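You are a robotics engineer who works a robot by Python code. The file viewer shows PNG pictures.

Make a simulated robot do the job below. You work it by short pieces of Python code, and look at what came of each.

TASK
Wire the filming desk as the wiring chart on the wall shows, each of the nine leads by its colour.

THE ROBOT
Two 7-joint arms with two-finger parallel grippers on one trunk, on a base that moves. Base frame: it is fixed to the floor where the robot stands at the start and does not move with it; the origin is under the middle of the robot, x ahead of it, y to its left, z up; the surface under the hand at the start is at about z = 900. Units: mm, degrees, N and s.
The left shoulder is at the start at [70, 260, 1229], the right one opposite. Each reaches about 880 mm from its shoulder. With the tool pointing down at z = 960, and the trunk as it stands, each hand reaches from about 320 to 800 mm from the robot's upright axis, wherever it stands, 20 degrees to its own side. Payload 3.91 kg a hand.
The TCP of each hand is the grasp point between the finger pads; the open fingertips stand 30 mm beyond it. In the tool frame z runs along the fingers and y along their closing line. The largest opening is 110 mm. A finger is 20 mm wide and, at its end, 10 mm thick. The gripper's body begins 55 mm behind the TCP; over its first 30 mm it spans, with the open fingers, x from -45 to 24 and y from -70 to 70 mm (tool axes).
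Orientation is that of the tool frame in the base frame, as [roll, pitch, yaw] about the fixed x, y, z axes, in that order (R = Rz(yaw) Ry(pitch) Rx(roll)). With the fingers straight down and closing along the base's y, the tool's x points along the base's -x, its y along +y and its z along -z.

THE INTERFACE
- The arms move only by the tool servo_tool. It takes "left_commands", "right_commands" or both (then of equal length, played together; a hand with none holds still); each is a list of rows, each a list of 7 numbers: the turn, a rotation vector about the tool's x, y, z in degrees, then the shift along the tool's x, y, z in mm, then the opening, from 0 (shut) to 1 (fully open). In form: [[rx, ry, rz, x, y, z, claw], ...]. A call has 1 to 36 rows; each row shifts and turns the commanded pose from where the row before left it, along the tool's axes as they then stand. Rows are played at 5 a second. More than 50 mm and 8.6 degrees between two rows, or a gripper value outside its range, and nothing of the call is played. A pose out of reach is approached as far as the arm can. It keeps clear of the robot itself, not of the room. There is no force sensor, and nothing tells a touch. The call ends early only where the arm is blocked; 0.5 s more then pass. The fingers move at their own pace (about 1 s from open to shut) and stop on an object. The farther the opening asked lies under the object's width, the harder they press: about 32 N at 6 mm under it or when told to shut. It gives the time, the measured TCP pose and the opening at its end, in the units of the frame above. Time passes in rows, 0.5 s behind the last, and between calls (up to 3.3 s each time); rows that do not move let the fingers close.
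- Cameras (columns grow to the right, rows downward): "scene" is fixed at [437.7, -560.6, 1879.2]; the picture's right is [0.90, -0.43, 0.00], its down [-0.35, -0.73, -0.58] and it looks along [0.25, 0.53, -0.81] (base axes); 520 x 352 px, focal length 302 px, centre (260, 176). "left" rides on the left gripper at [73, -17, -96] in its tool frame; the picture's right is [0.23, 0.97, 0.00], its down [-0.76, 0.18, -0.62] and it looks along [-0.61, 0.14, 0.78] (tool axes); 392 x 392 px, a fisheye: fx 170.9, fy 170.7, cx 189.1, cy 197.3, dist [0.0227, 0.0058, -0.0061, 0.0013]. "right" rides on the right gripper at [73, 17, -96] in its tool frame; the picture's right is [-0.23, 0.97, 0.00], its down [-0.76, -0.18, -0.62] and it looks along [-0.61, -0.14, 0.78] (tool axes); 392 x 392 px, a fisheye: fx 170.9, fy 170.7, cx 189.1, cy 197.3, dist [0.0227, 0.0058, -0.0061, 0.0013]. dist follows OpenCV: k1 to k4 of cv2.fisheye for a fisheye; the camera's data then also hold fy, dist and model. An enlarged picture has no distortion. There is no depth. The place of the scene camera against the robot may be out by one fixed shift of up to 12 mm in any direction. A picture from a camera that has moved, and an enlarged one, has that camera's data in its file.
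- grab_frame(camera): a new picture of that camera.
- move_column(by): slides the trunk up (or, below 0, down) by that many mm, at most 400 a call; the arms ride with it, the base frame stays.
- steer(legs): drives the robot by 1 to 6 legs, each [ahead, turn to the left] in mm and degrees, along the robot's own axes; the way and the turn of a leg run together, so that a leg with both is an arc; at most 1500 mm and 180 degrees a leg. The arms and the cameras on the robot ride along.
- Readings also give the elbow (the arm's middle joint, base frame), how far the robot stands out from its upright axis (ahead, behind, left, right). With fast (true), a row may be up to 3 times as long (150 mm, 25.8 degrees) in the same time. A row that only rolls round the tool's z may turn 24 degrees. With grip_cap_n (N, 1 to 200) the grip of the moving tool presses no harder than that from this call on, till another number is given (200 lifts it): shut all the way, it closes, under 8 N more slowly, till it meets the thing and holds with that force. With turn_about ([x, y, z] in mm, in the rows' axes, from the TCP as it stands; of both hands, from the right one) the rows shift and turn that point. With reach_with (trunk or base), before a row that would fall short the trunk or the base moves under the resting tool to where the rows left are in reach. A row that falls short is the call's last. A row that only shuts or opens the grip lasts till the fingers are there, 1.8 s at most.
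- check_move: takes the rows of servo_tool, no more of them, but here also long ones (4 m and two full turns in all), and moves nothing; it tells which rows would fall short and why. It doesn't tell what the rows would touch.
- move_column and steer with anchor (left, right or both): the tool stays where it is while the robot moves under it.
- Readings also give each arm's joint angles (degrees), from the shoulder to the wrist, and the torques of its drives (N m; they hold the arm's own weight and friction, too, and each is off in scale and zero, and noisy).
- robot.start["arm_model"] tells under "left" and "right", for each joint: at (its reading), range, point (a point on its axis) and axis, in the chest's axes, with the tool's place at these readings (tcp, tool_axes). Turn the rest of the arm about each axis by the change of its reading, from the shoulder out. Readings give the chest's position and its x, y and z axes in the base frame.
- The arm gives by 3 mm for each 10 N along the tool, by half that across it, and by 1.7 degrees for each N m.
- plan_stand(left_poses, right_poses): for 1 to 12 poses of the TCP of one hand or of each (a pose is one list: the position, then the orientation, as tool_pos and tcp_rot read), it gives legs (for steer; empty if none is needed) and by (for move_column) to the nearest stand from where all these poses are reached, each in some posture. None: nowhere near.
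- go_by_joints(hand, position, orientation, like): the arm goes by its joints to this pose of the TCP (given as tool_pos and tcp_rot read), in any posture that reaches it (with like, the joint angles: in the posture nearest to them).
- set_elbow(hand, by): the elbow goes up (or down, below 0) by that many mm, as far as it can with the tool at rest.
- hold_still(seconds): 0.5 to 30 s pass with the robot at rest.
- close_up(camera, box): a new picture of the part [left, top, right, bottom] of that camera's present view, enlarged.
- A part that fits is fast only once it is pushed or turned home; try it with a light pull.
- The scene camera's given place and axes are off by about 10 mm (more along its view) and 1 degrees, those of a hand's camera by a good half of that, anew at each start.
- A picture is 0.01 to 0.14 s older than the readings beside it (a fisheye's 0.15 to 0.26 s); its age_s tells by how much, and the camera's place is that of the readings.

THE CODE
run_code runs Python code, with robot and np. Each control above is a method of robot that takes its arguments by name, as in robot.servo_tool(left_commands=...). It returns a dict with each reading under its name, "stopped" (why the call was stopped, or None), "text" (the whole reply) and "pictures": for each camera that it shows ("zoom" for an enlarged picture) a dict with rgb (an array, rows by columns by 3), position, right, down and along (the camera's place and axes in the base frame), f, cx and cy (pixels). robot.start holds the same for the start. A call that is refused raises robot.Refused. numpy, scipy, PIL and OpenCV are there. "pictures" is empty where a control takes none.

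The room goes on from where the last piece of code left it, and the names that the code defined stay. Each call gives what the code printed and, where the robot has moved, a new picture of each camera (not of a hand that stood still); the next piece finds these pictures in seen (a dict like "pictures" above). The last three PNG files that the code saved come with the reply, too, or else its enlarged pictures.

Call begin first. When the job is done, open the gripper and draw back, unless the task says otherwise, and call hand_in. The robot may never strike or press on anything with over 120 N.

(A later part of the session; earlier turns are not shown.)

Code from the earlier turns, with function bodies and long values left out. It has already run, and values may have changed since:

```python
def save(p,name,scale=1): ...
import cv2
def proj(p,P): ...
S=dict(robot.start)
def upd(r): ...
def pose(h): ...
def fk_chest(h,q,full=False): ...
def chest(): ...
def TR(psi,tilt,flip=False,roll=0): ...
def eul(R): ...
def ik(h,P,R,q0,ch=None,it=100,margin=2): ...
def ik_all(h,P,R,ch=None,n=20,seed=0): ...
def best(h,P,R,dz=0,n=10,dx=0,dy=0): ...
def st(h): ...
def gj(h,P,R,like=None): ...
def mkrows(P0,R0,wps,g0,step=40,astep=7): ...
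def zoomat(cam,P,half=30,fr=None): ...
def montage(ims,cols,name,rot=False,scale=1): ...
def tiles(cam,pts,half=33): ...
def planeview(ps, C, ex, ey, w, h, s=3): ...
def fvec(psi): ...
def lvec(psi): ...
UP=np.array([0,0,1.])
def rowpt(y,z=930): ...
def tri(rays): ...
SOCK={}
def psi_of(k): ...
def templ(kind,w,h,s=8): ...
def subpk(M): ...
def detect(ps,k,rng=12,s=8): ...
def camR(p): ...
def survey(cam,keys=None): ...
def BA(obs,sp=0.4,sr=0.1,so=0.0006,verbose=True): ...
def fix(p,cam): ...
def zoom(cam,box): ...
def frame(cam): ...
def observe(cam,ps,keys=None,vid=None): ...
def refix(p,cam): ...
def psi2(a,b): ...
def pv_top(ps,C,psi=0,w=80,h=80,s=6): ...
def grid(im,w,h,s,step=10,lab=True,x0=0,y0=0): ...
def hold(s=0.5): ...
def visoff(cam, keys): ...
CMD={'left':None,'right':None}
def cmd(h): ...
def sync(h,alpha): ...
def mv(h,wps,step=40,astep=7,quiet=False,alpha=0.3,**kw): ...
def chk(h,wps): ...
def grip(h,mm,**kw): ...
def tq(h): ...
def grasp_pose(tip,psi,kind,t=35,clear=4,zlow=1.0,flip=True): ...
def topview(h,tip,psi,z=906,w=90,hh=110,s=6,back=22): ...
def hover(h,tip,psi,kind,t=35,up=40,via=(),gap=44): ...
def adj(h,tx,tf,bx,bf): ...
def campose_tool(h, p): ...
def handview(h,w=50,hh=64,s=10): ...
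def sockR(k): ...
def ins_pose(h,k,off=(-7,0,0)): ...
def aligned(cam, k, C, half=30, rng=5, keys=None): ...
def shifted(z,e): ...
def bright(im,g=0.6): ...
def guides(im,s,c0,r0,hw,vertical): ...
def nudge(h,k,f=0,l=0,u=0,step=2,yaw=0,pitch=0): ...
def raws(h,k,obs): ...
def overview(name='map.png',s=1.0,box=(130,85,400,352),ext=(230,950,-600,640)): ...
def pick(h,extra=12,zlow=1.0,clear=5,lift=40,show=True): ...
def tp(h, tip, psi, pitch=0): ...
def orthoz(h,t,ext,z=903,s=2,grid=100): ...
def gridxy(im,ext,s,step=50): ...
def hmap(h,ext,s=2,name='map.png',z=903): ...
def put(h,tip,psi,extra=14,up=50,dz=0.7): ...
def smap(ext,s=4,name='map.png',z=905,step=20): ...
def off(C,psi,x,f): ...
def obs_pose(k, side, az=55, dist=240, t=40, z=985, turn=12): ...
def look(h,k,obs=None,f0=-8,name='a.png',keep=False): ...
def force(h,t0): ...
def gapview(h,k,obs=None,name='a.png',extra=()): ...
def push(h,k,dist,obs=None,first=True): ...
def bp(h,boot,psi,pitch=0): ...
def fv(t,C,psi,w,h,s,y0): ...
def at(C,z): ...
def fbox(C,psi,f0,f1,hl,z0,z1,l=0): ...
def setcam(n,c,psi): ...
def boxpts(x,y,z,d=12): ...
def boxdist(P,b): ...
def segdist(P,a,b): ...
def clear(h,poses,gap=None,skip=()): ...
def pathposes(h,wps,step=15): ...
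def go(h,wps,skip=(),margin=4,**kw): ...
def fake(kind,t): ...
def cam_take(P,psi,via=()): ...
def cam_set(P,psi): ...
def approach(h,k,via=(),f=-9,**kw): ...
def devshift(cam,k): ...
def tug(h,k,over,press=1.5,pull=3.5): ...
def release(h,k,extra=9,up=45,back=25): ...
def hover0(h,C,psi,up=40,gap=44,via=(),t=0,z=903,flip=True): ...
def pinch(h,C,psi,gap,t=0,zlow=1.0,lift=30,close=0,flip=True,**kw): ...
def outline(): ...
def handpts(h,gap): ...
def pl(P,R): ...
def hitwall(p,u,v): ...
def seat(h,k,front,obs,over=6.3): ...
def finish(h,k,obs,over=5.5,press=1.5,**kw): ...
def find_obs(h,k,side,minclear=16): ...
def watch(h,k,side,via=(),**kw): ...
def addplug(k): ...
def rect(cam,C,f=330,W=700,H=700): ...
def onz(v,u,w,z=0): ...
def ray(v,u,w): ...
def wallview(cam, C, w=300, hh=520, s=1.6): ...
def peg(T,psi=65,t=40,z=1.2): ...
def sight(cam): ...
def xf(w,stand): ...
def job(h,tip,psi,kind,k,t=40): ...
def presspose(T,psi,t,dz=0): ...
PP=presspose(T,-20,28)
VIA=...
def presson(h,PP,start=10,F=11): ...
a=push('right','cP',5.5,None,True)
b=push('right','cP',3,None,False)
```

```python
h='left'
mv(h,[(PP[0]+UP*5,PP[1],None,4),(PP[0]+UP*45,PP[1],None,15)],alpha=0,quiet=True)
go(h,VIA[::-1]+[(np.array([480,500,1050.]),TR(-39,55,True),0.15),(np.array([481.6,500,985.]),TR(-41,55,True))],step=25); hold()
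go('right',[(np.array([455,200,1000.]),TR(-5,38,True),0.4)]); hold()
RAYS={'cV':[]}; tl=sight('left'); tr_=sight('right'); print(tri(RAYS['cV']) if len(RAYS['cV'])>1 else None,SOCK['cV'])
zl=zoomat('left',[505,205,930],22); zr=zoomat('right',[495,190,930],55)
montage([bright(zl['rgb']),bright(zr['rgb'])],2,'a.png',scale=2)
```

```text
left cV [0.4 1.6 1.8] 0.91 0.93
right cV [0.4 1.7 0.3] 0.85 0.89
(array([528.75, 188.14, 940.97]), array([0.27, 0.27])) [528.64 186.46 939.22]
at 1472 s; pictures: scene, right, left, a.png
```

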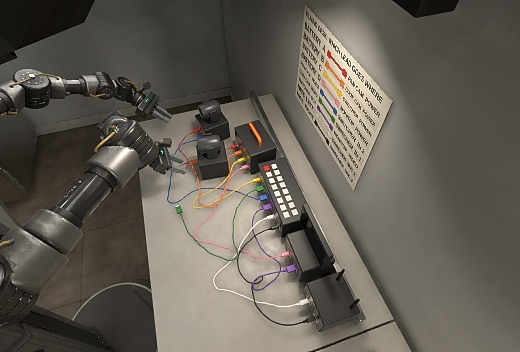

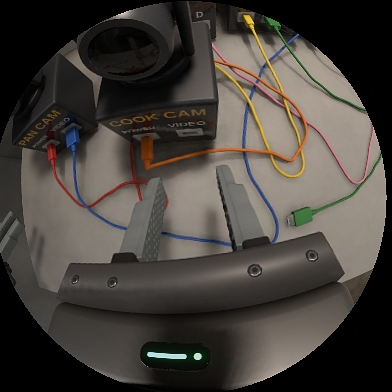

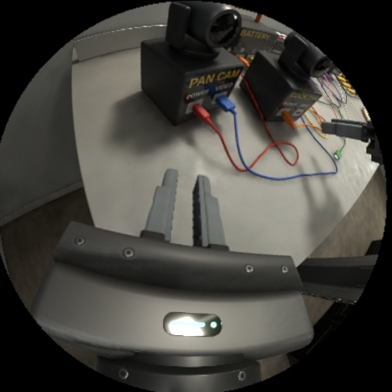

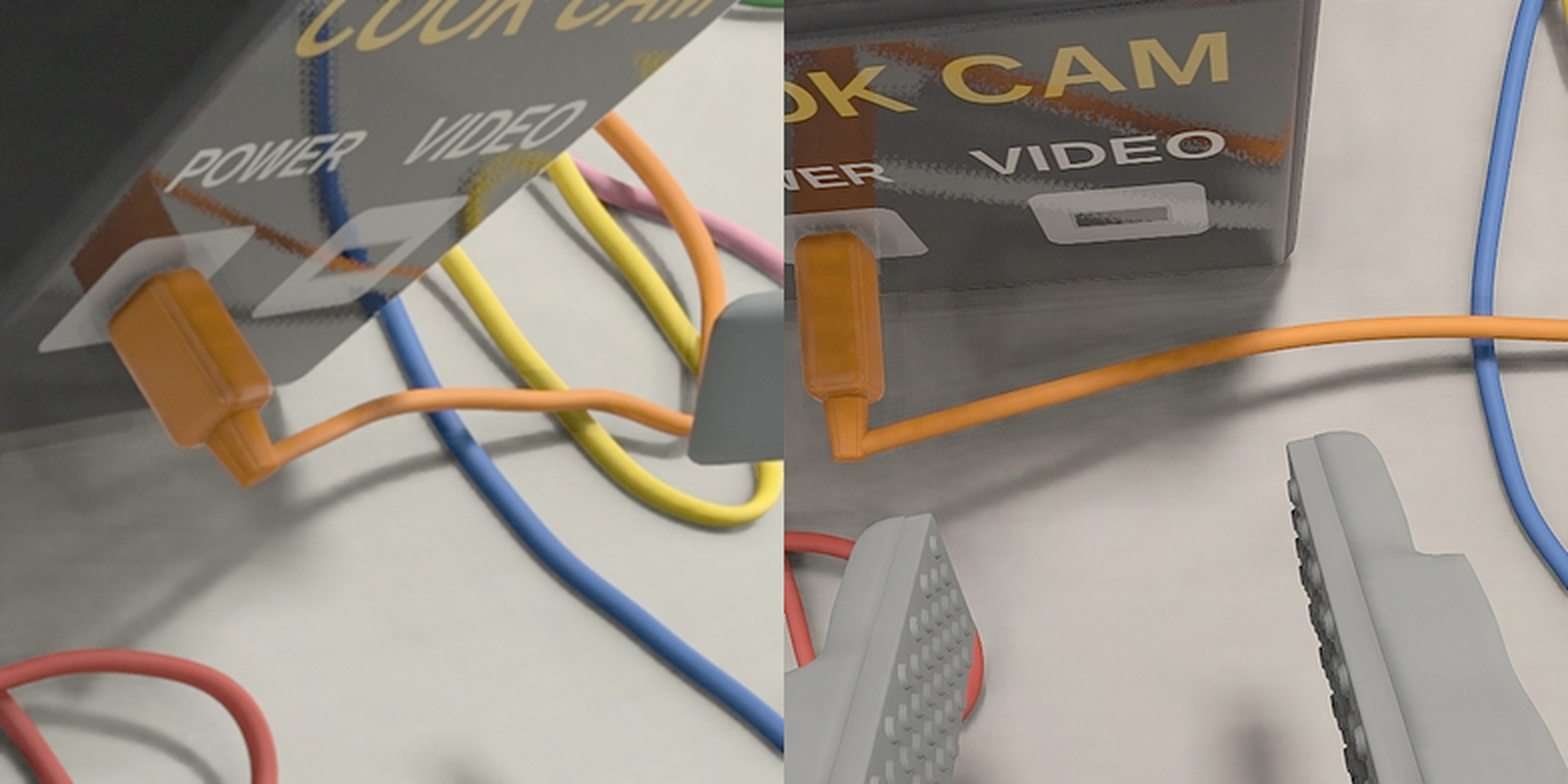

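```python
curve=np.array([(275,455),(310,440),(350,418),(385,404),(420,399),(480,399),(540,401),(590,400),(625,405),(660,418),(690,426)])/2
def d2c(p):
    a=curve[:-1]; b=curve[1:]; t=np.clip(((p-a)*(b-a)).sum(1)/((b-a)**2).sum(1),0,1); return np.linalg.norm(a+t[:,None]*(b-a)-p,axis=1).min()
for u,w in [(880,440),(950,420),(1030,396),(1110,376),(1190,355),(1270,339),(1400,328),(1520,328)]:
    zs=np.arange(900,950,0.5); Ps=[onz(zr,(u-784)/2,w/2,z) for z in zs]; ds=[d2c(proj(zl,P)) for P in Ps]; i=int(np.argmin(ds))
    print(Ps[i].round(1),'rel cV f,l,u',(sockR('cV').T@(Ps[i]-SOCK['cV'])).round(1),round(ds[i],1))
```

```text
[503.2 235.8 945.5] rel cV f,l,u [-35.6  42.6   6.3] 0.5
[502.6 223.1 947. ] rel cV f,l,u [-33.4  30.1   7.8] 0.0
[506.9 211.8 930.5] rel cV f,l,u [-26.7  20.   -8.7] 0.0
[505.2 196.8 934.5] rel cV f,l,u [-25.1   5.   -4.7] 0.1
[506.4 182.7 928. ] rel cV f,l,u [-20.9  -8.5 -11.2] 0.3
[506.3 168.2 923. ] rel cV f,l,u [-17.9 -22.7 -16.2] 0.0
[502.8 144.9 917.5] rel cV f,l,u [-16.2 -46.2 -21.7] 0.1
[497.3 123.8 914. ] rel cV f,l,u [-16.9 -67.9 -25.2] 0.2
at 1472 s; pictures: none, as the robot has not moved
```

```python
SOCK['cV']=np.array([529.3,187.8,939.4]); SOCK['cP']=SOCK['cV']+50*lvec(-12.6); addplug('cP')
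hover('right',[401,98],90,'v',t=40,gap=50,via=[(np.array([430,130,1030.]),TR(40,38,True))]); st('right')
```

```text
right [400.1  48.4 970.3] [-179.7  -40.    89.9] gap 49.7 q [86.7, 42.2, -123.5, 115.7, -16.4, -15.2, -98.1]
at 1476 s; pictures: scene, right, top.png
```

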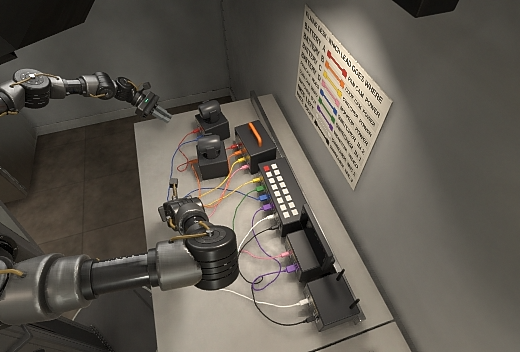

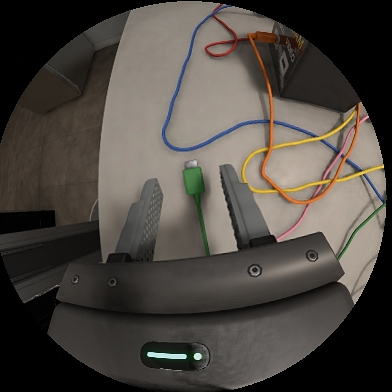

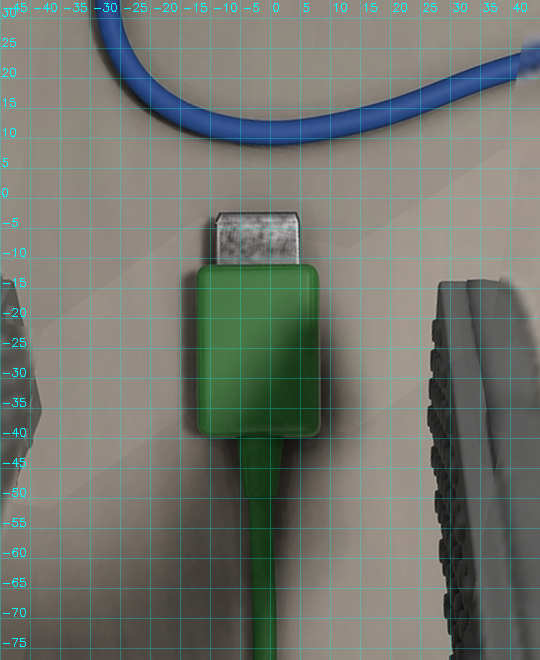

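```python
h='right'
adj(h,-2.0,-2.3,-1.6,-50)
pick(h,extra=12,clear=5.5,show=False,lift=60)
go(h,[bp(h,[400,110,985],65),bp(h,[410,175,980],25),bp(h,[435,205,975],-5),ins_pose(h,'cV',(-14,0,26)),(*ins_pose(h,'cV',(-10,0,0)),None,6)],step=18); hold(); st(h)
o=look('right','cV','left')
```

```text
picked; err at grasp [ 1.25  0.54 -0.21] gap 18.8
right [480.9 200.5 966.9] [-180.   -40.   -12.6] gap 18.7 q [88.3, -17.6, -126.9, 61.3, -77.1, -19.4, 32.1]
right det shift [-0.93 -0.47 -0.37] scores 0.79 0.92 cam at [-49. -14. 143.] 
left det shift [ 0.06  0.46 -0.81] scores 0.89 0.96 cam at [-138.  322.  171.] u_true=u_seen+0.53*l
at 1488 s; pictures: scene, right, a.png
```

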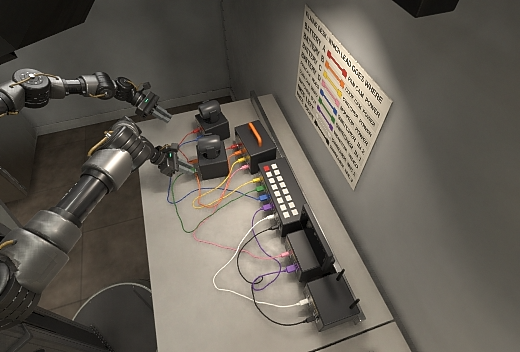

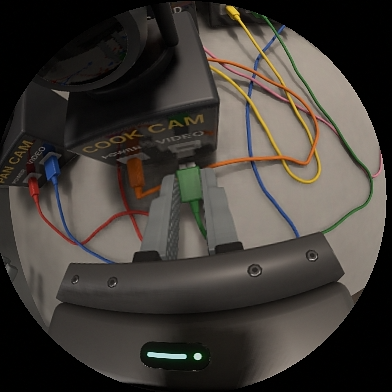

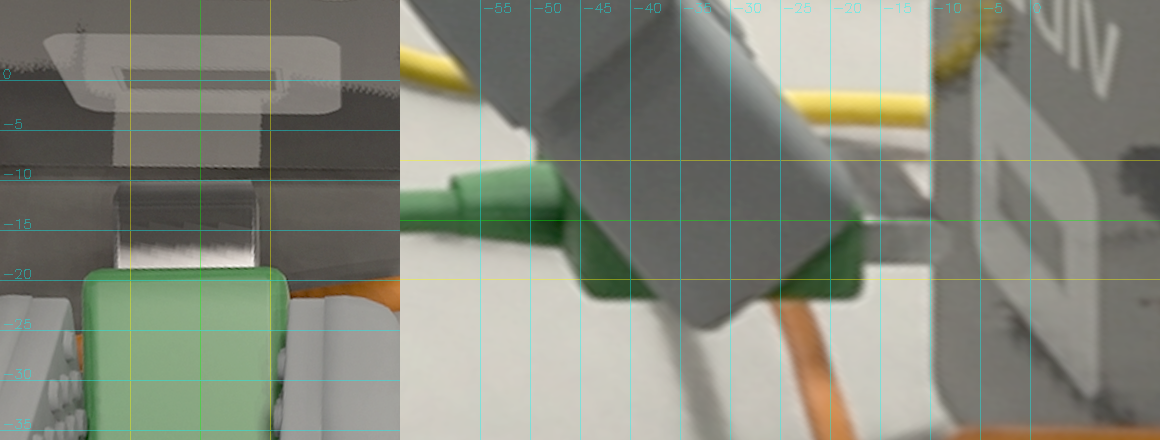

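```python
nudge('right','cV',f=5.5,l=-1.0,u=-2.0)
o=look('right','cV','left')
```

```text
right det shift [-1.14  0.79 -0.26] scores 0.80 0.88 cam at [-43. -15. 141.] 
left det shift [ 0.02  0.48 -0.88] scores 0.79 0.89 cam at [-138.  322.  171.] u_true=u_seen+0.53*l
at 1489 s; pictures: scene, right, a.png
```

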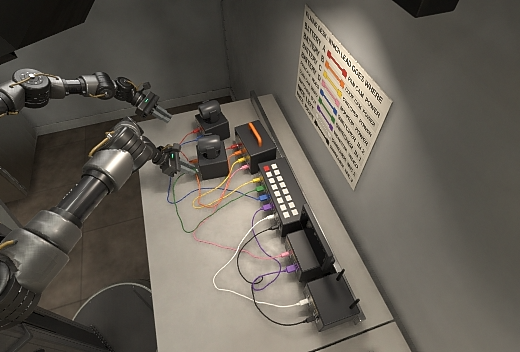

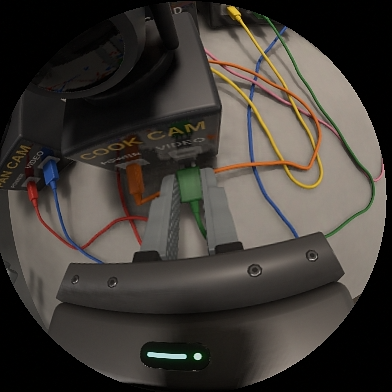

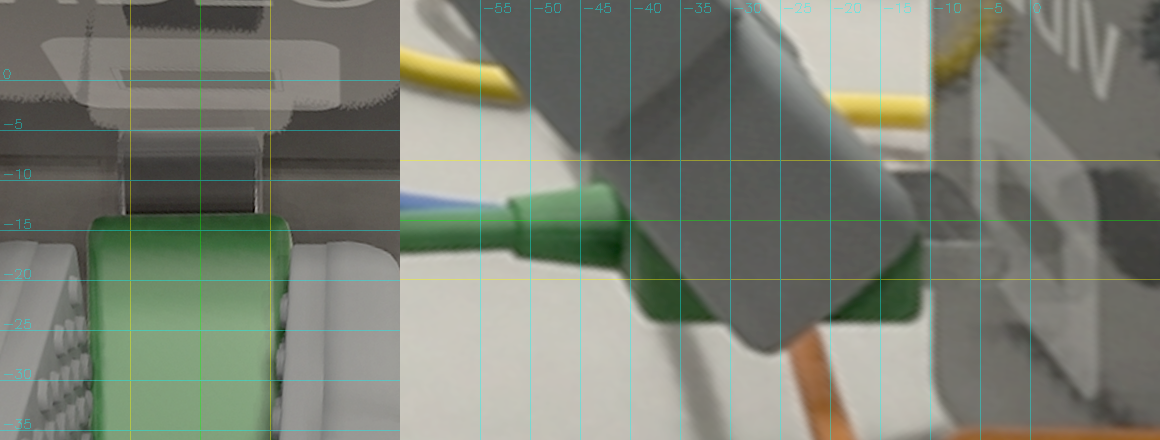

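```python
nudge('right','cV',l=-0.6,u=0.5)
a=push('right','cV',8.5,'left'); montage(a,len(a),'a.png',scale=1.5)
```

```text
lag [-0.74 -0.77 -1.2 ] force [ 1.89 -0.23  0.63]
at 1493 s; pictures: scene, right, a.png
```

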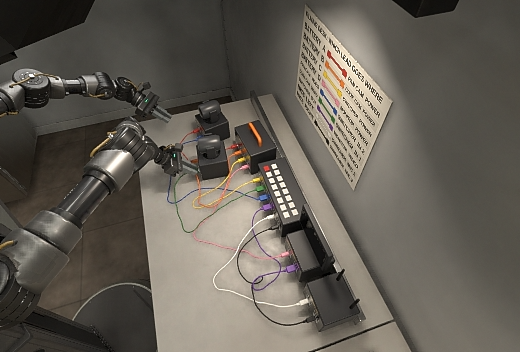

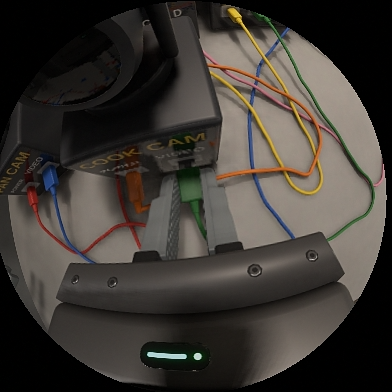

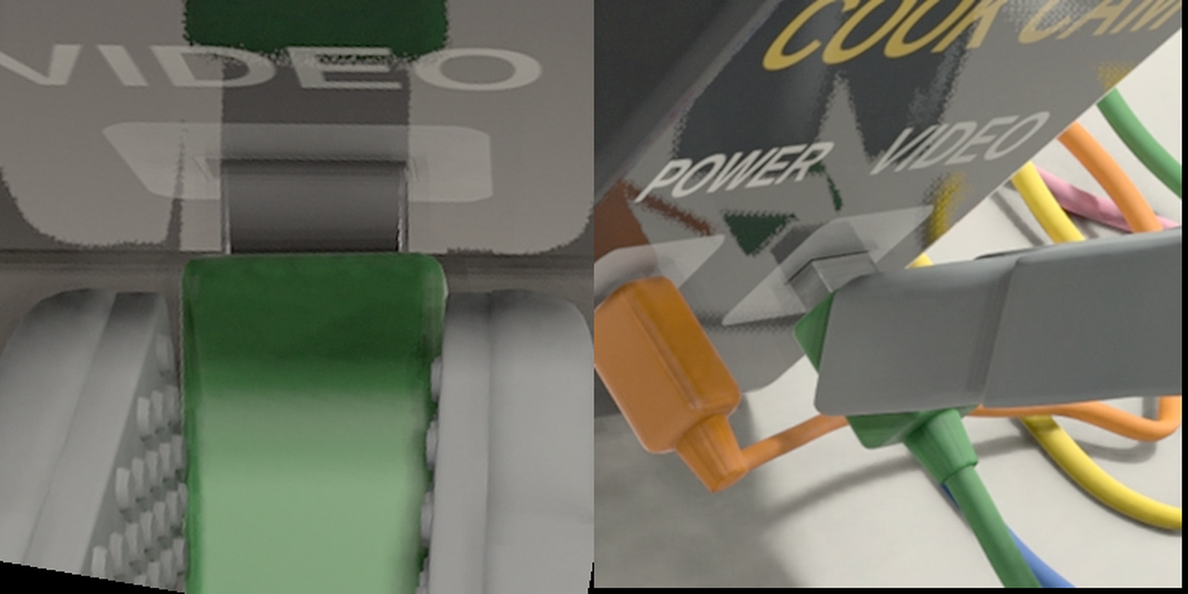

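```python
h='left'; P,R=cmd(h)
print(clear(h,[(PP[0]-UP*7,PP[1])],0,skip=('cook',))[:3])
go(h,[(P+UP*65,R,0)]+VIA+[(PP[0]+UP*35,PP[1])],step=22); hold()
go(h,[(PP[0]+UP*3,PP[1])],step=6,skip=('cookhead',),alpha=0); hold()
dz=presson('left',PP,start=2.5)
```

```text
[(21.6, 'body', 'otherhand', 0), (48.2, 'finger', 'otherhand', 0), (51.4, 'wrist', 'otherarm', 0)]
-1.5 z lag 1.2 [ 0.1 -0.1 -0. ]
-4.0 z lag -0.4 [ 0.4 -0.3 -0.7]
-6.5 z lag 2.0 [-2.4  1.8 -6.2]
left at [ 583.5  200.6 1108.7] err [ 0.44 -0.7   4.52] rot err [-0.04 -0.62 -0.31] gap 0.0
-9.0 z lag 4.5 [ -4.    1.  -10.3]
left at [ 583.4  200.6 1108.6] err [ 0.34 -0.7   6.92] rot err [ 0.17 -0.81 -0.06] gap 0.0
-11.5 z lag 6.9 [ -2.2   1.2 -16.2]
at 1506 s; pictures: scene, left
```

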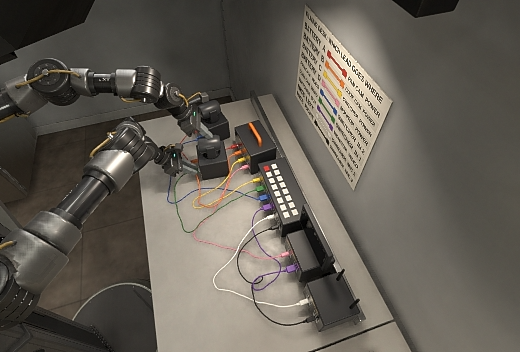

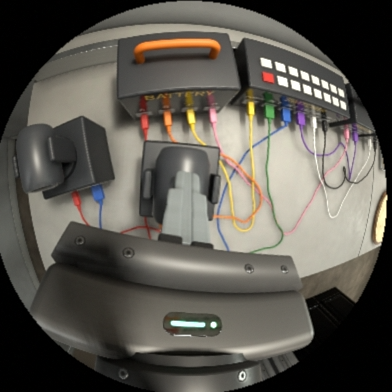

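```python
a=push('right','cV',8.8,None,False); b=push('right','cV',3,None,False); montage(a+b,len(a+b),'a.png',scale=1.5)
```

```text
right at [495.8 194.7 964. ] err [-5.68  1.83  0.  ] rot err [0.3  0.65 0.23] gap 18.7
lag [-5.94  0.55  0.  ] force [ 7.19 -2.59  3.98]
right at [499.2 193.8 965.1] err [-5.21  1.58  1.1 ] rot err [0.23 0.67 0.16] gap 18.7
lag [-5.43  0.41  1.  ] force [ 5.39 -2.15  3.75]
at 1509 s; pictures: scene, right, a.png
```

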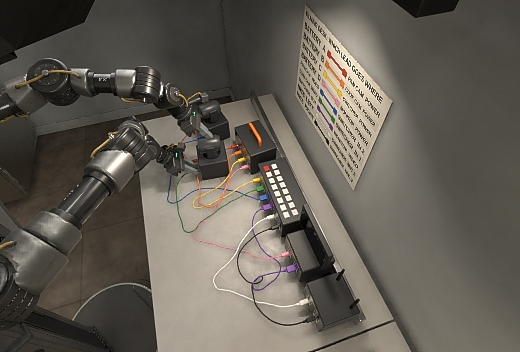

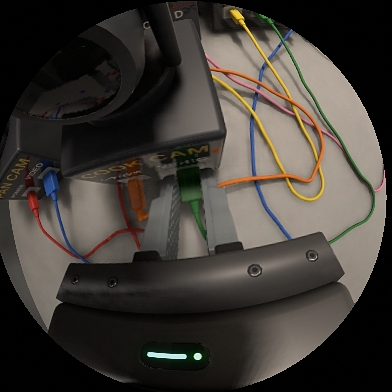

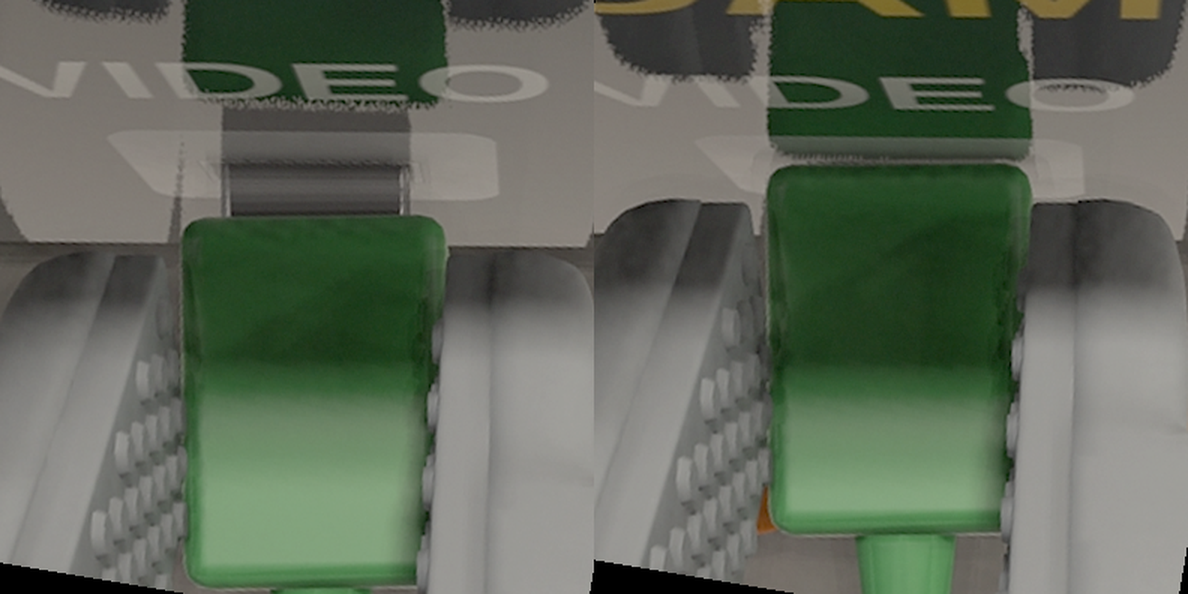

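```python
finish('right','cV',None,over=5.3,press=2.5,extra=9,up=24,back=35); addplug('cV')
```

```text
right at [499.3 193.8 965.1] err [-7.55  2.13  1.1 ] rot err [0.13 0.59 0.2 ] gap 18.7
press [ 8.   -2.45  4.55] pull [-5.67 -0.94  3.3 ]
near [(7.7, 'finger', 'cook', 0), (10.1, 'cam', 'otherhand', 0)]
at 1517 s; pictures: scene, right, a.png
```

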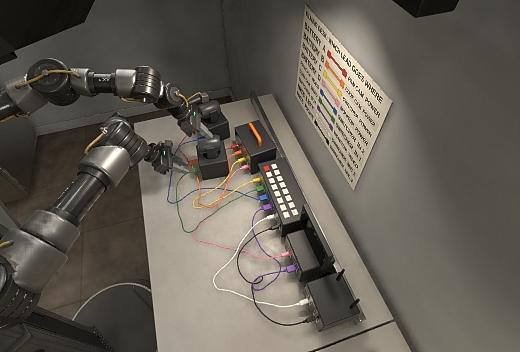

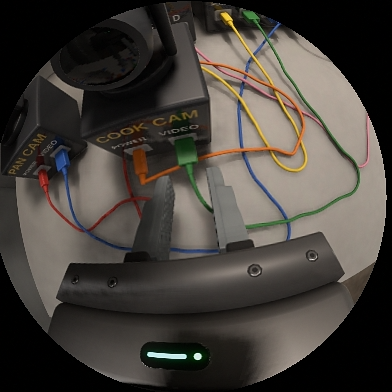

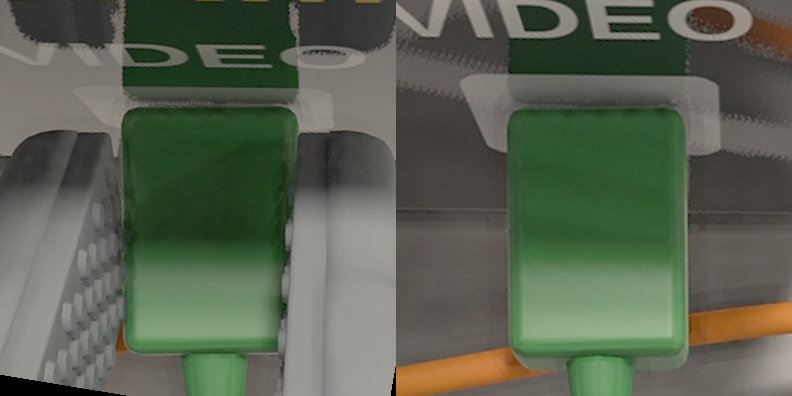

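```python
h='left'
mv(h,[(PP[0]+UP*5,PP[1],None,4),(PP[0]+UP*55,PP[1],None,15)],alpha=0,quiet=True)
go(h,[VIA[2],(np.array([500,350,1200.]),TR(-20,30,True),0.4),(np.array([300,420,1220.]),TR(-10,20,True))],step=30); hold()
P,R=cmd('right'); go('right',[(P+UP*50-fvec(-12)*20,R),(np.array([440,100,1120.]),TR(10,30,True)),(np.array([450,-60,1220.]),TR(20,25,True))],step=30); hold()
print(S['left_elbow'],S['right_elbow'])
r=upd(robot.steer(legs=[[0,-24.5],[95,0]])); CMD['left']=CMD['right']=None; hold(); print(r['stopped'],S['robot x, y, heading']); st('left'); st('right'); print(S['left_elbow'],S['right_elbow'])
```

```text
[8.2, 554.8, 1483.3] [376.1, -321.1, 1534.4]
None [-2.2, -20.6, 0.1]
left [ 544.1  216.4 1220.1] [179.7 -19.6 -34.3] gap 43.3 q [122.4, 40.3, -109.7, 111.5, -66.3, 11.5, -51.2]
right [ 482.6 -284.9 1219.9] [-179.9  -24.8   -4.7] gap 28.6 q [134.1, 37.4, -119.7, 132.5, -68.8, -0.3, 5.5]
[330.2, 461.1, 1480.3] [308.6, -491.4, 1537.2]
at 1531 s; pictures: scene, right, left
```

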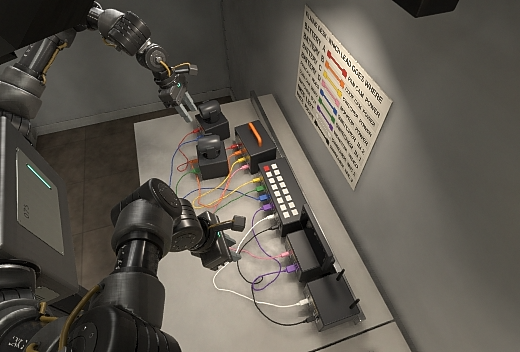

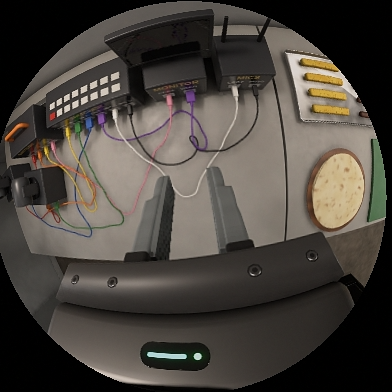

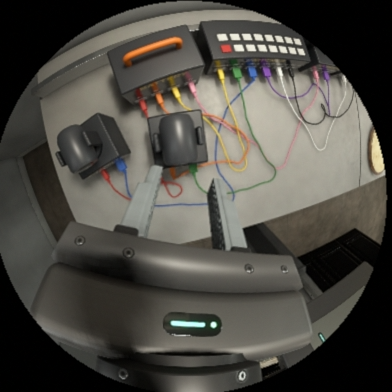

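```python
def insp(cam,keys):
    out=[]; fr=frame(cam)
    for k in keys:
        Rs=sockR(k); C=SOCK[k]-Rs[:,0]*14; d=np.linalg.norm(C-fr['position'])
        z=zoomat(cam,C,max(171*48/d,20),fr); im=bright(planeview([z],C,-Rs[:,1],Rs[:,0],44,70,7)).copy()
        cv2.putText(im,k,(5,480),0,0.9,(255,255,255),2); out.append(im)
    return out
h='left'
go(h,[(np.array([600,190,1170.]),TR(-2,25,True)),(np.array([625,170,1150.]),TR(-2,25,True))],step=25); hold(); A=insp(h,['bA','bB','bC','bD'])
go(h,[(np.array([500,300,1150.]),TR(0,25,True)),(np.array([510,360,1070.]),TR(4,25,True))],step=25); hold(); A+=insp(h,['pP','pV'])
go(h,[(np.array([445,210,1055.]),TR(-12,25,True))],step=25); hold(); A+=insp(h,['cP','cV'])
montage(A,4,'a.png')
```

```text
at 1540 s; pictures: scene, left, a.png
```

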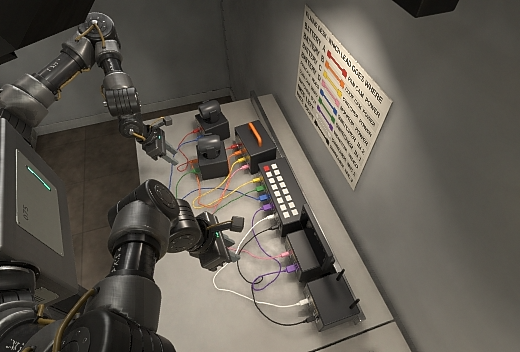

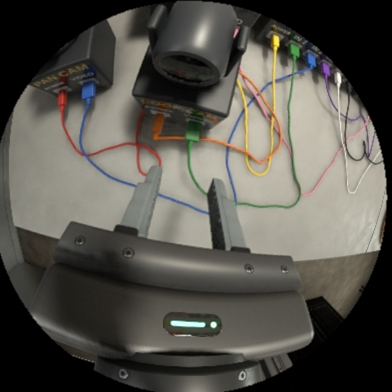

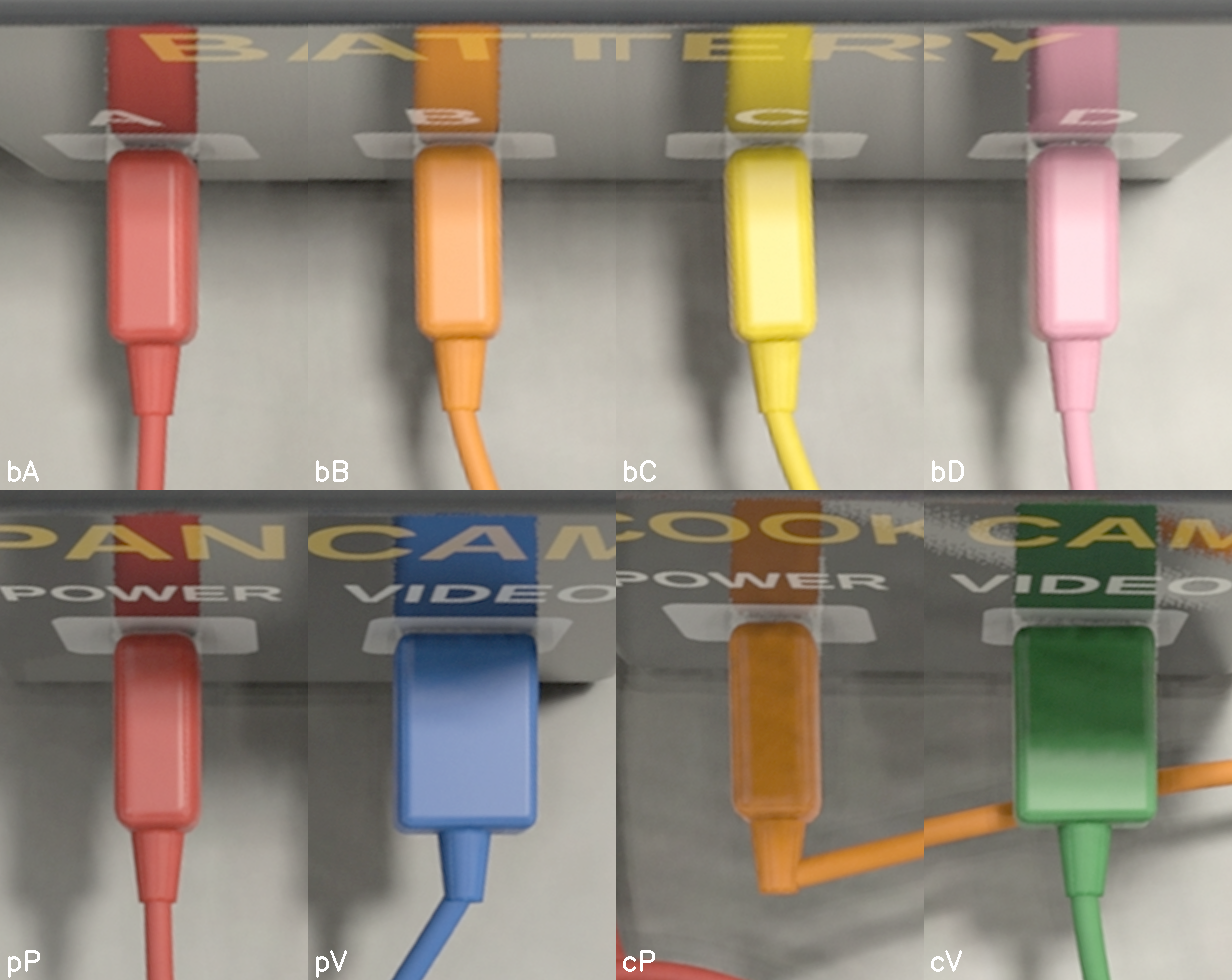

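```python
h='left'
go(h,[(np.array([480,260,1150.]),TR(-5,25,True)),(np.array([620,260,1160.]),TR(-2,25,True)),(np.array([668,235,1120.]),TR(-2,25,True))],step=25); hold(); st(h)
def insp2(cam,keys):
    out=[]; fr=frame(cam); print('cam at',fr['position'])
    for k in keys:
        Rs=sockR(k); C=SOCK[k]-Rs[:,0]*6
        z=zoomat(cam,C,14,fr); im=bright(planeview([z],C,-Rs[:,1],Rs[:,0],26,26,15)).copy()
        cv2.putText(im,k,(5,380),0,0.9,(255,255,255),2); out.append(im)
    return out
montage(insp2(h,['bA','bB','bC','bD']),4,'a.png')
```

```text
left [ 667.1  234.2 1122.7] [180.  -25.2  -1.9] gap 43.3 q [107.4, 29.7, -115.1, 87.4, -60.1, -5.0, -34.1]
cam at [ 699.41  249.5  1246.56]
at 1544 s; pictures: scene, left, a.png
```

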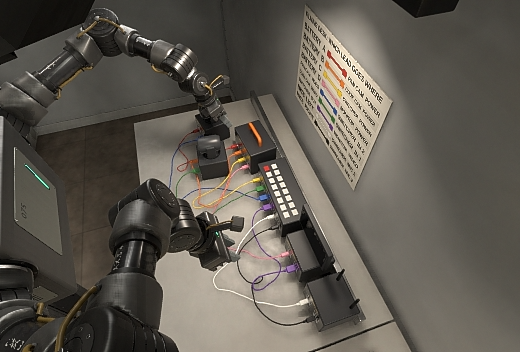

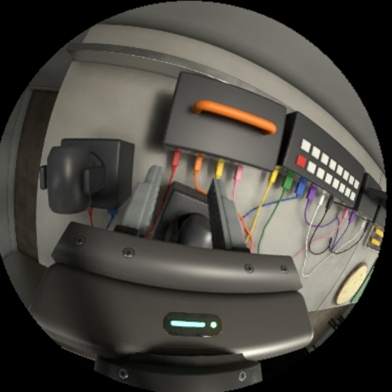

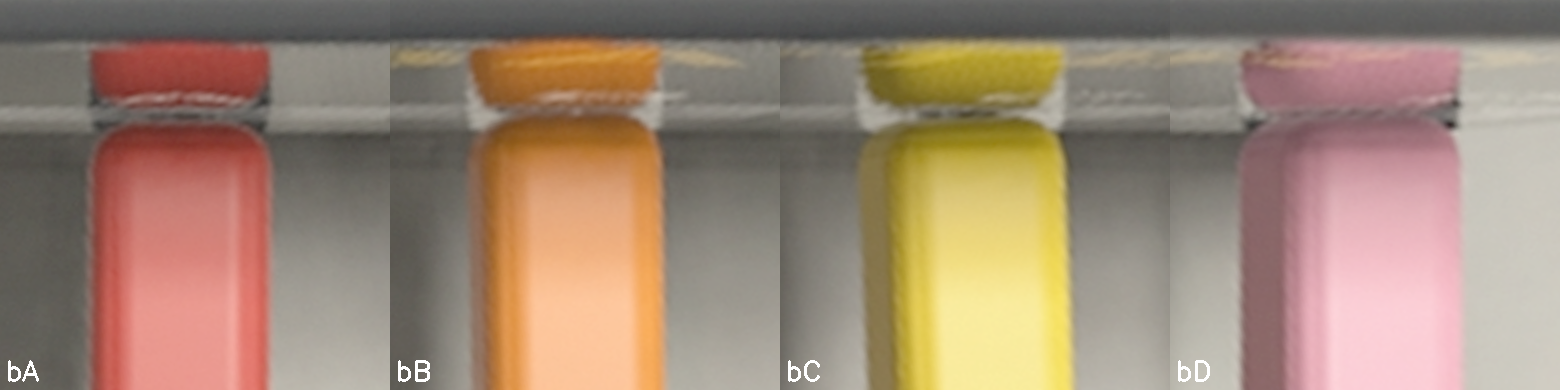

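```python
c=(SOCK['cP']+SOCK['cV'])/2+55*fvec(-12.6); print(c); setcam('cook',c,-12.6)
def regrip(k,t,back,zt):
    R=TR(psi_of(k),t,True); tip=SOCK[k]-fvec(psi_of(k))*back; tip[2]=zt; return tip-R[:,2]*30,R
for t in (0,3,6,9):
    for back in (18,22,25):
        P,R=regrip('bA',t,back,936.5); print(t,back,[x[:3] for x in clear('left',[(P,R),(P+UP*20,R),(P+UP*50,R),(P+UP*90,R)],20,skip=('plug_bA',))[:4]])
```

```text
[588.43 200.2  939.4 ]
0 18 [(-6.0, 'body', 'bat'), (5.0, 'cam', 'handle'), (6.0, 'finger', 'bat'), (10.7, 'body', 'cookhead')]
0 22 [(-2.0, 'body', 'bat'), (5.0, 'cam', 'handle'), (7.2, 'body', 'cookhead'), (10.0, 'finger', 'bat')]
0 25 [(1.0, 'body', 'bat'), (5.0, 'cam', 'handle'), (5.2, 'body', 'cookhead'), (13.0, 'finger', 'bat')]
3 18 [(-1.6, 'body', 'bat'), (5.0, 'cam', 'handle'), (5.3, 'body', 'cookhead'), (7.5, 'finger', 'bat')]
3 22 [(2.4, 'body', 'bat'), (4.2, 'body', 'cookhead'), (5.0, 'cam', 'handle'), (11.5, 'finger', 'bat')]
3 25 [(3.6, 'body', 'cookhead'), (5.0, 'cam', 'handle'), (5.4, 'body', 'bat'), (11.1, 'wrist', 'cookhead')]
6 18 [(2.9, 'body', 'bat'), (3.7, 'body', 'cookhead'), (5.0, 'cam', 'handle'), (8.1, 'finger', 'bat')]
6 22 [(3.0, 'body', 'cookhead'), (5.0, 'cam', 'handle'), (6.9, 'body', 'bat'), (7.9, 'wrist', 'cookhead')]
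6 25 [(2.4, 'body', 'cookhead'), (5.0, 'cam', 'handle'), (6.3, 'wrist', 'cookhead'), (9.9, 'body', 'bat')]
9 18 [(2.5, 'body', 'cookhead'), (5.0, 'cam', 'handle'), (6.3, 'wrist', 'cookhead'), (7.4, 'body', 'bat')]
9 22 [(1.8, 'body', 'cookhead'), (4.0, 'wrist', 'cookhead'), (5.0, 'cam', 'handle'), (8.3, 'body', 'cook')]
9 25 [(1.2, 'body', 'cookhead'), (1.3, 'wrist', 'cookhead'), (5.0, 'cam', 'handle'), (7.6, 'body', 'cookyoke')]
at 1544 s; pictures: none, as the robot has not moved
```

```python
h='left'
go(h,[(np.array([620,280,1170.]),TR(-2,25,True)),(np.array([545,360,1130.]),TR(4,25,True))],step=25); hold()
A=insp2(h,['pP','pV'])
go(h,[(np.array([450,330,1170.]),TR(-20,20,True))],step=30)
h='right'
go(h,[(np.array([600,-150,1160.]),TR(-8,25,True)),(np.array([672,10,1100.]),TR(-8,25,True))],step=25); hold(); A+=insp2(h,['sP','s1','s2'])
go(h,[(np.array([655,-105,1100.]),TR(-8,25,True))],step=25); hold(); A+=insp2(h,['sO','sM1','sM2'])
go(h,[(np.array([620,-200,1100.]),TR(-8,25,True)),(np.array([625,-270,1100.]),TR(-8,25,True))],step=25); hold(); A+=insp2(h,['mP','mV'])
go(h,[(np.array([605,-425,1100.]),TR(-8,25,True))],step=25); hold(); A+=insp2(h,['L','R'])
montage(A,4,'a.png')
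```

```text
cam at [ 577.68  377.01 1255.  ]
cam at [ 702.08   -8.14 1214.11]
cam at [ 683.56 -123.16 1214.29]
cam at [ 651.57 -288.36 1215.  ]
cam at [ 633.06 -447.75 1214.79]
at 1560 s; pictures: scene, right, left, a.png
```

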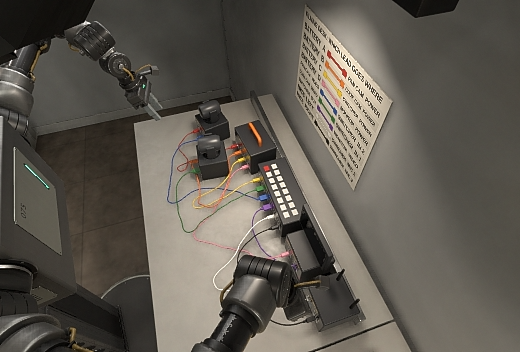

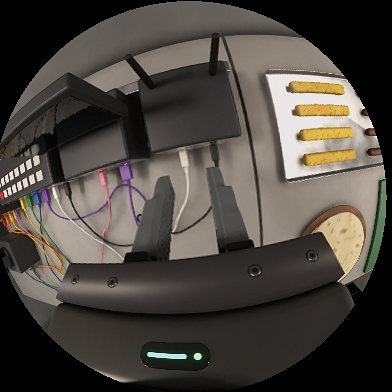

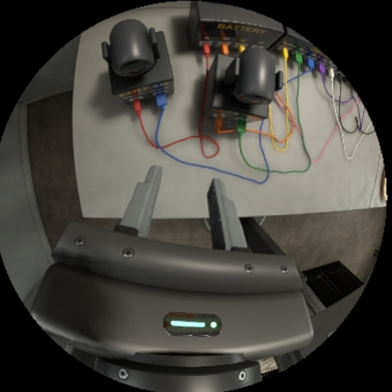

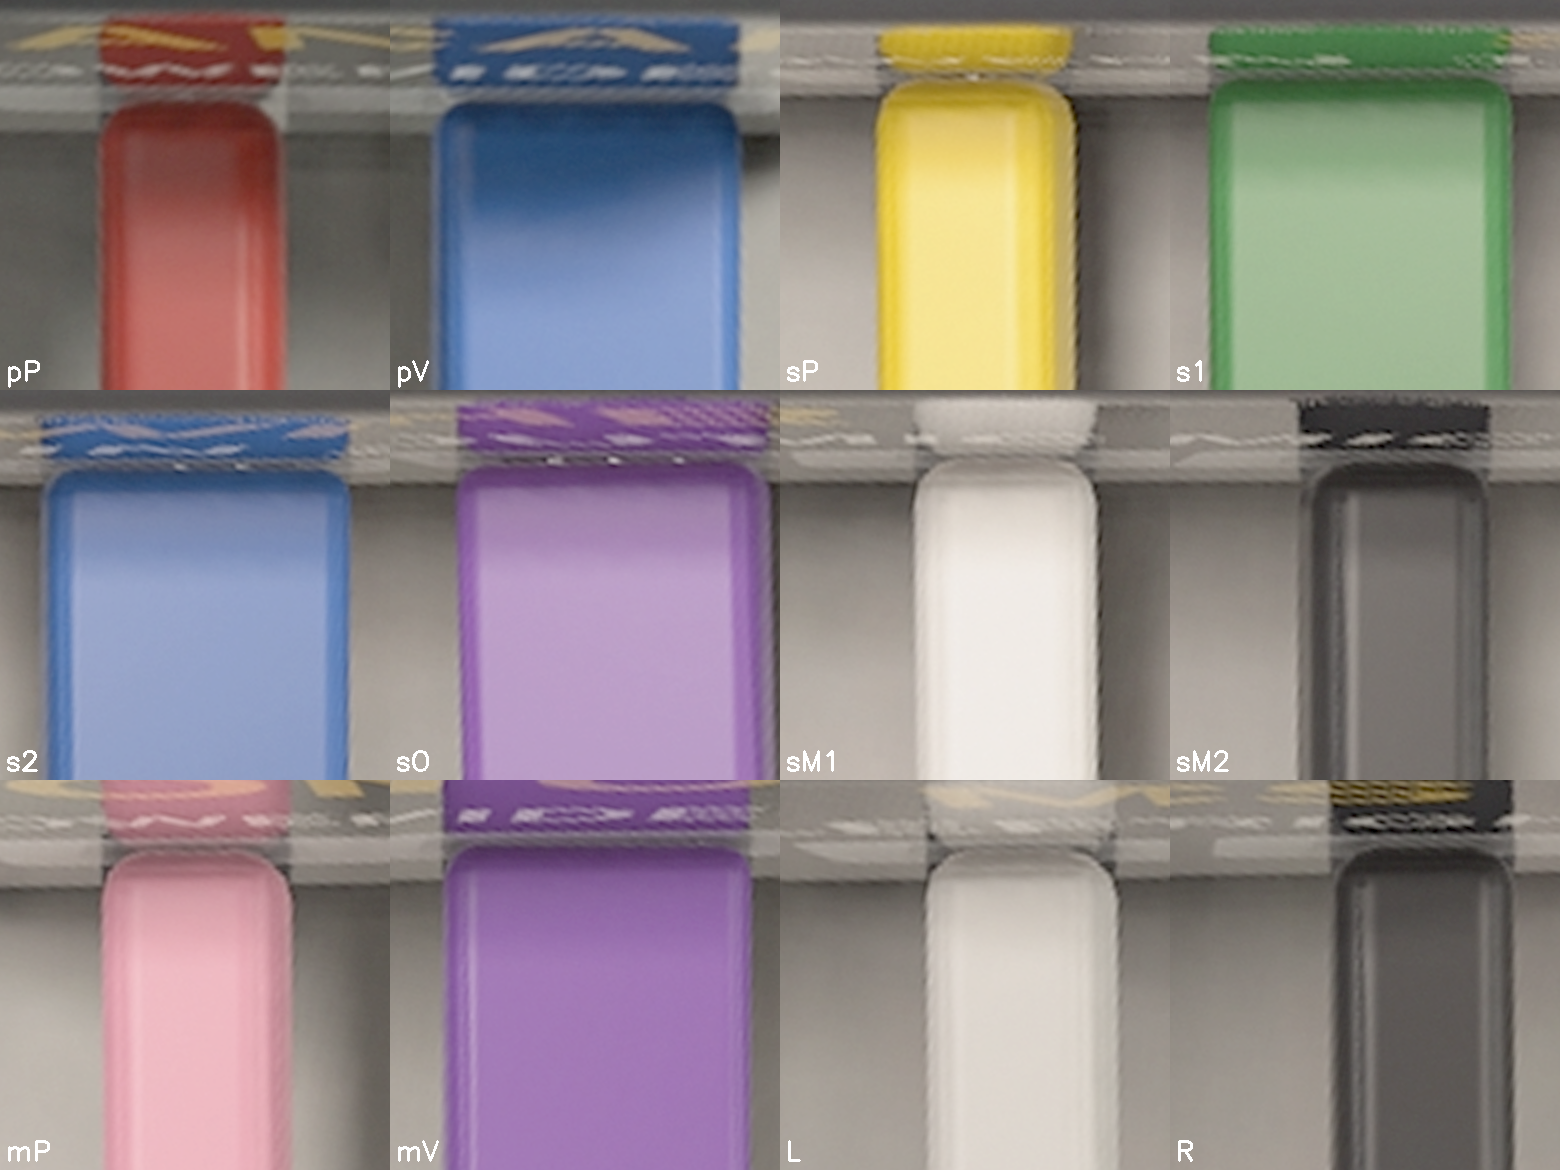

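```python
go('right',[(np.array([520,-330,1150.]),TR(0,25,True)),(np.array([470,-300,1180.]),TR(10,20,True))],step=35)
h='left'; Pb,Rb=regrip('bA',5,22,936.5); Pb=Pb+lvec(-2)*0.5
go(h,[(np.array([600,270,1170.]),TR(-2,12,True),20/110),(Pb+UP*150,Rb)],step=25); hold()
go(h,[(Pb+UP*40,Rb)],step=10,margin=2.5,alpha=0); hold(); st(h); print(pose(h)[0]-cmd(h)[0])
a=topview(h,SOCK['bA'][:2],-2,939.4,w=70,hh=70,s=7,back=22); b=zoomat('scene',[670,240,1030],32)
montage([a,bright(b['rgb'])],2,'a.png',scale=1.5)
```

```text
near [(4.2, 'body', 'cookhead', 7), (12.0, 'finger', 'bat', 4)]
left [ 687.8  242.5 1004.6] [180.   -5.   -2.1] gap 20.3 q [94.2, 14.0, -124.6, 49.4, -61.6, 21.3, -51.1]
[-0.27 -1.56 -1.79]
at 1569 s; pictures: scene, right, left, a.png
```

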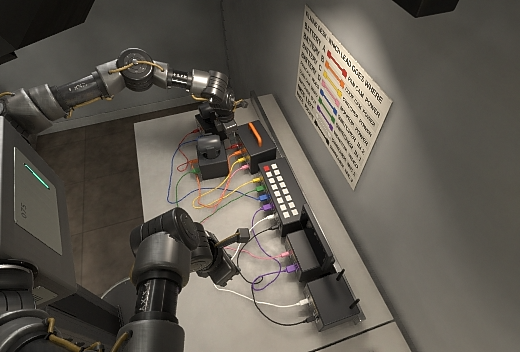

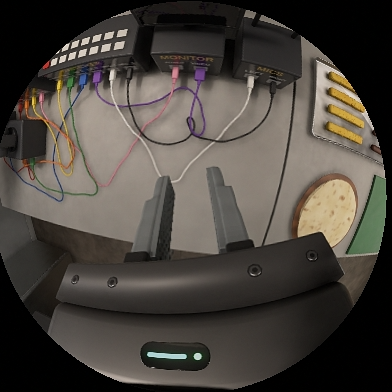

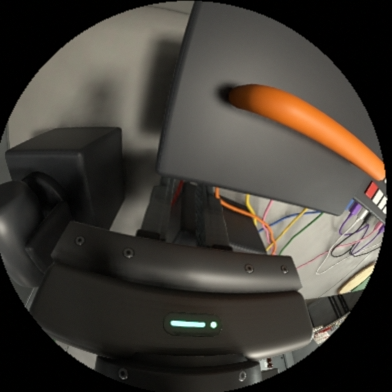

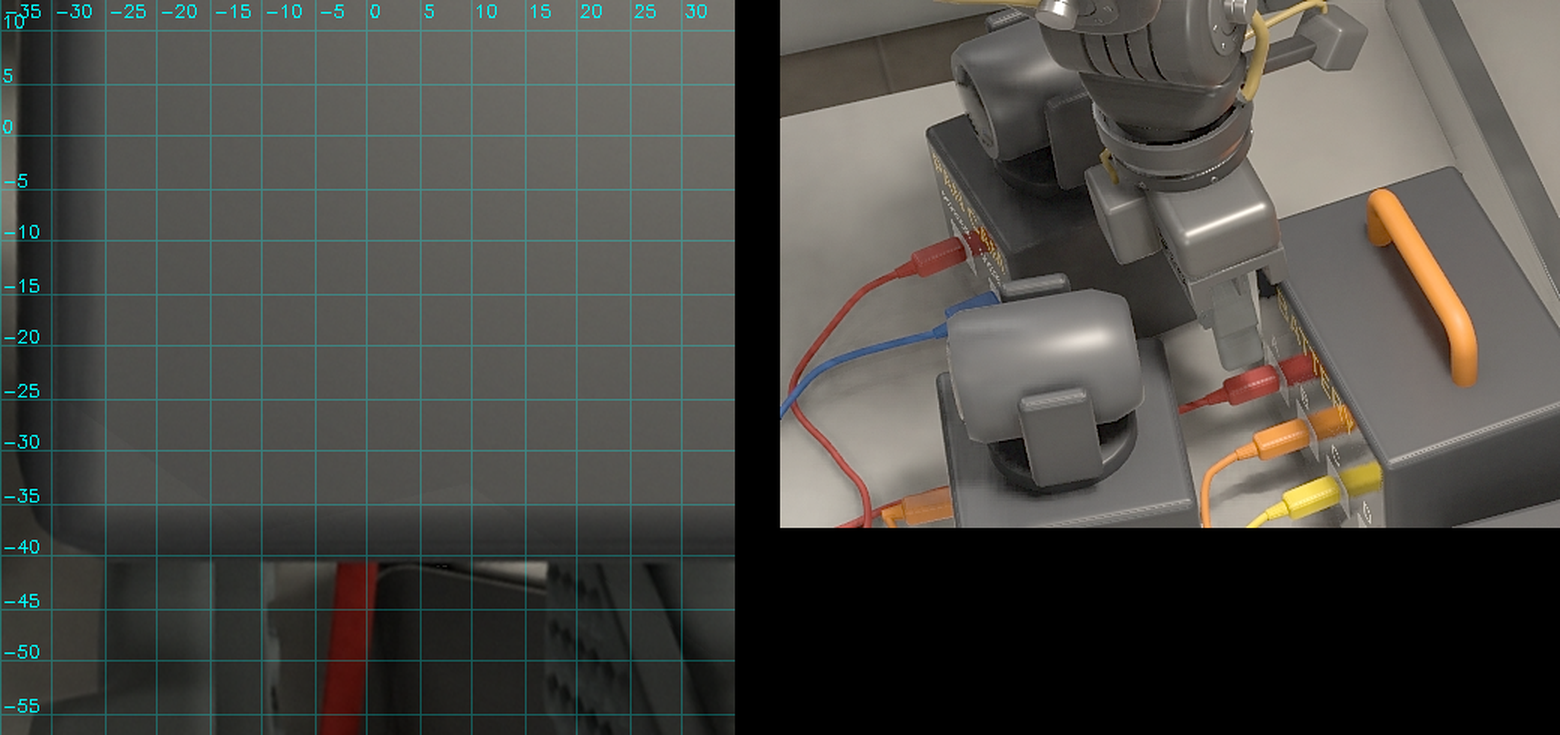

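```python
h='left'; Pb=Pb+lvec(-2)*0.5
mv(h,[(Pb+UP*34,Rb)],step=3,alpha=0,quiet=True); hold(); t0=tq(h); ok=True
for dz in (26,18,12,8,4,0):
    mv(h,[(Pb+UP*dz,Rb)],step=3,alpha=0,quiet=True); hold(); f=force(h,t0); print(dz,(pose(h)[0]-cmd(h)[0]).round(1),f.round(1))
    if np.linalg.norm(f)>6: ok=False; break
b=zoomat('scene',[680,240,1000],26); save(bright(b['rgb']),'a.png',2); print(ok)
```

```text
26 [ 0.2 -0.4 -0.9] [-0.2  0.4  0.1]
18 [ 1.1  1.1 -2.4] [-0.2  0.3  0.1]
12 [ 0.6  0.9 -1.9] [-0.1  0.4  0.3]
8 [-0.6 -0.4 -2.3] [-0.1  0.3 -0.1]
4 [ 0.4  0.1 -1.2] [-0.1  0.5  0.3]
0 [ 0.1  1.  -1.2] [-0.2  0.5  0.4]
True
at 1579 s; pictures: scene, left, a.png
```

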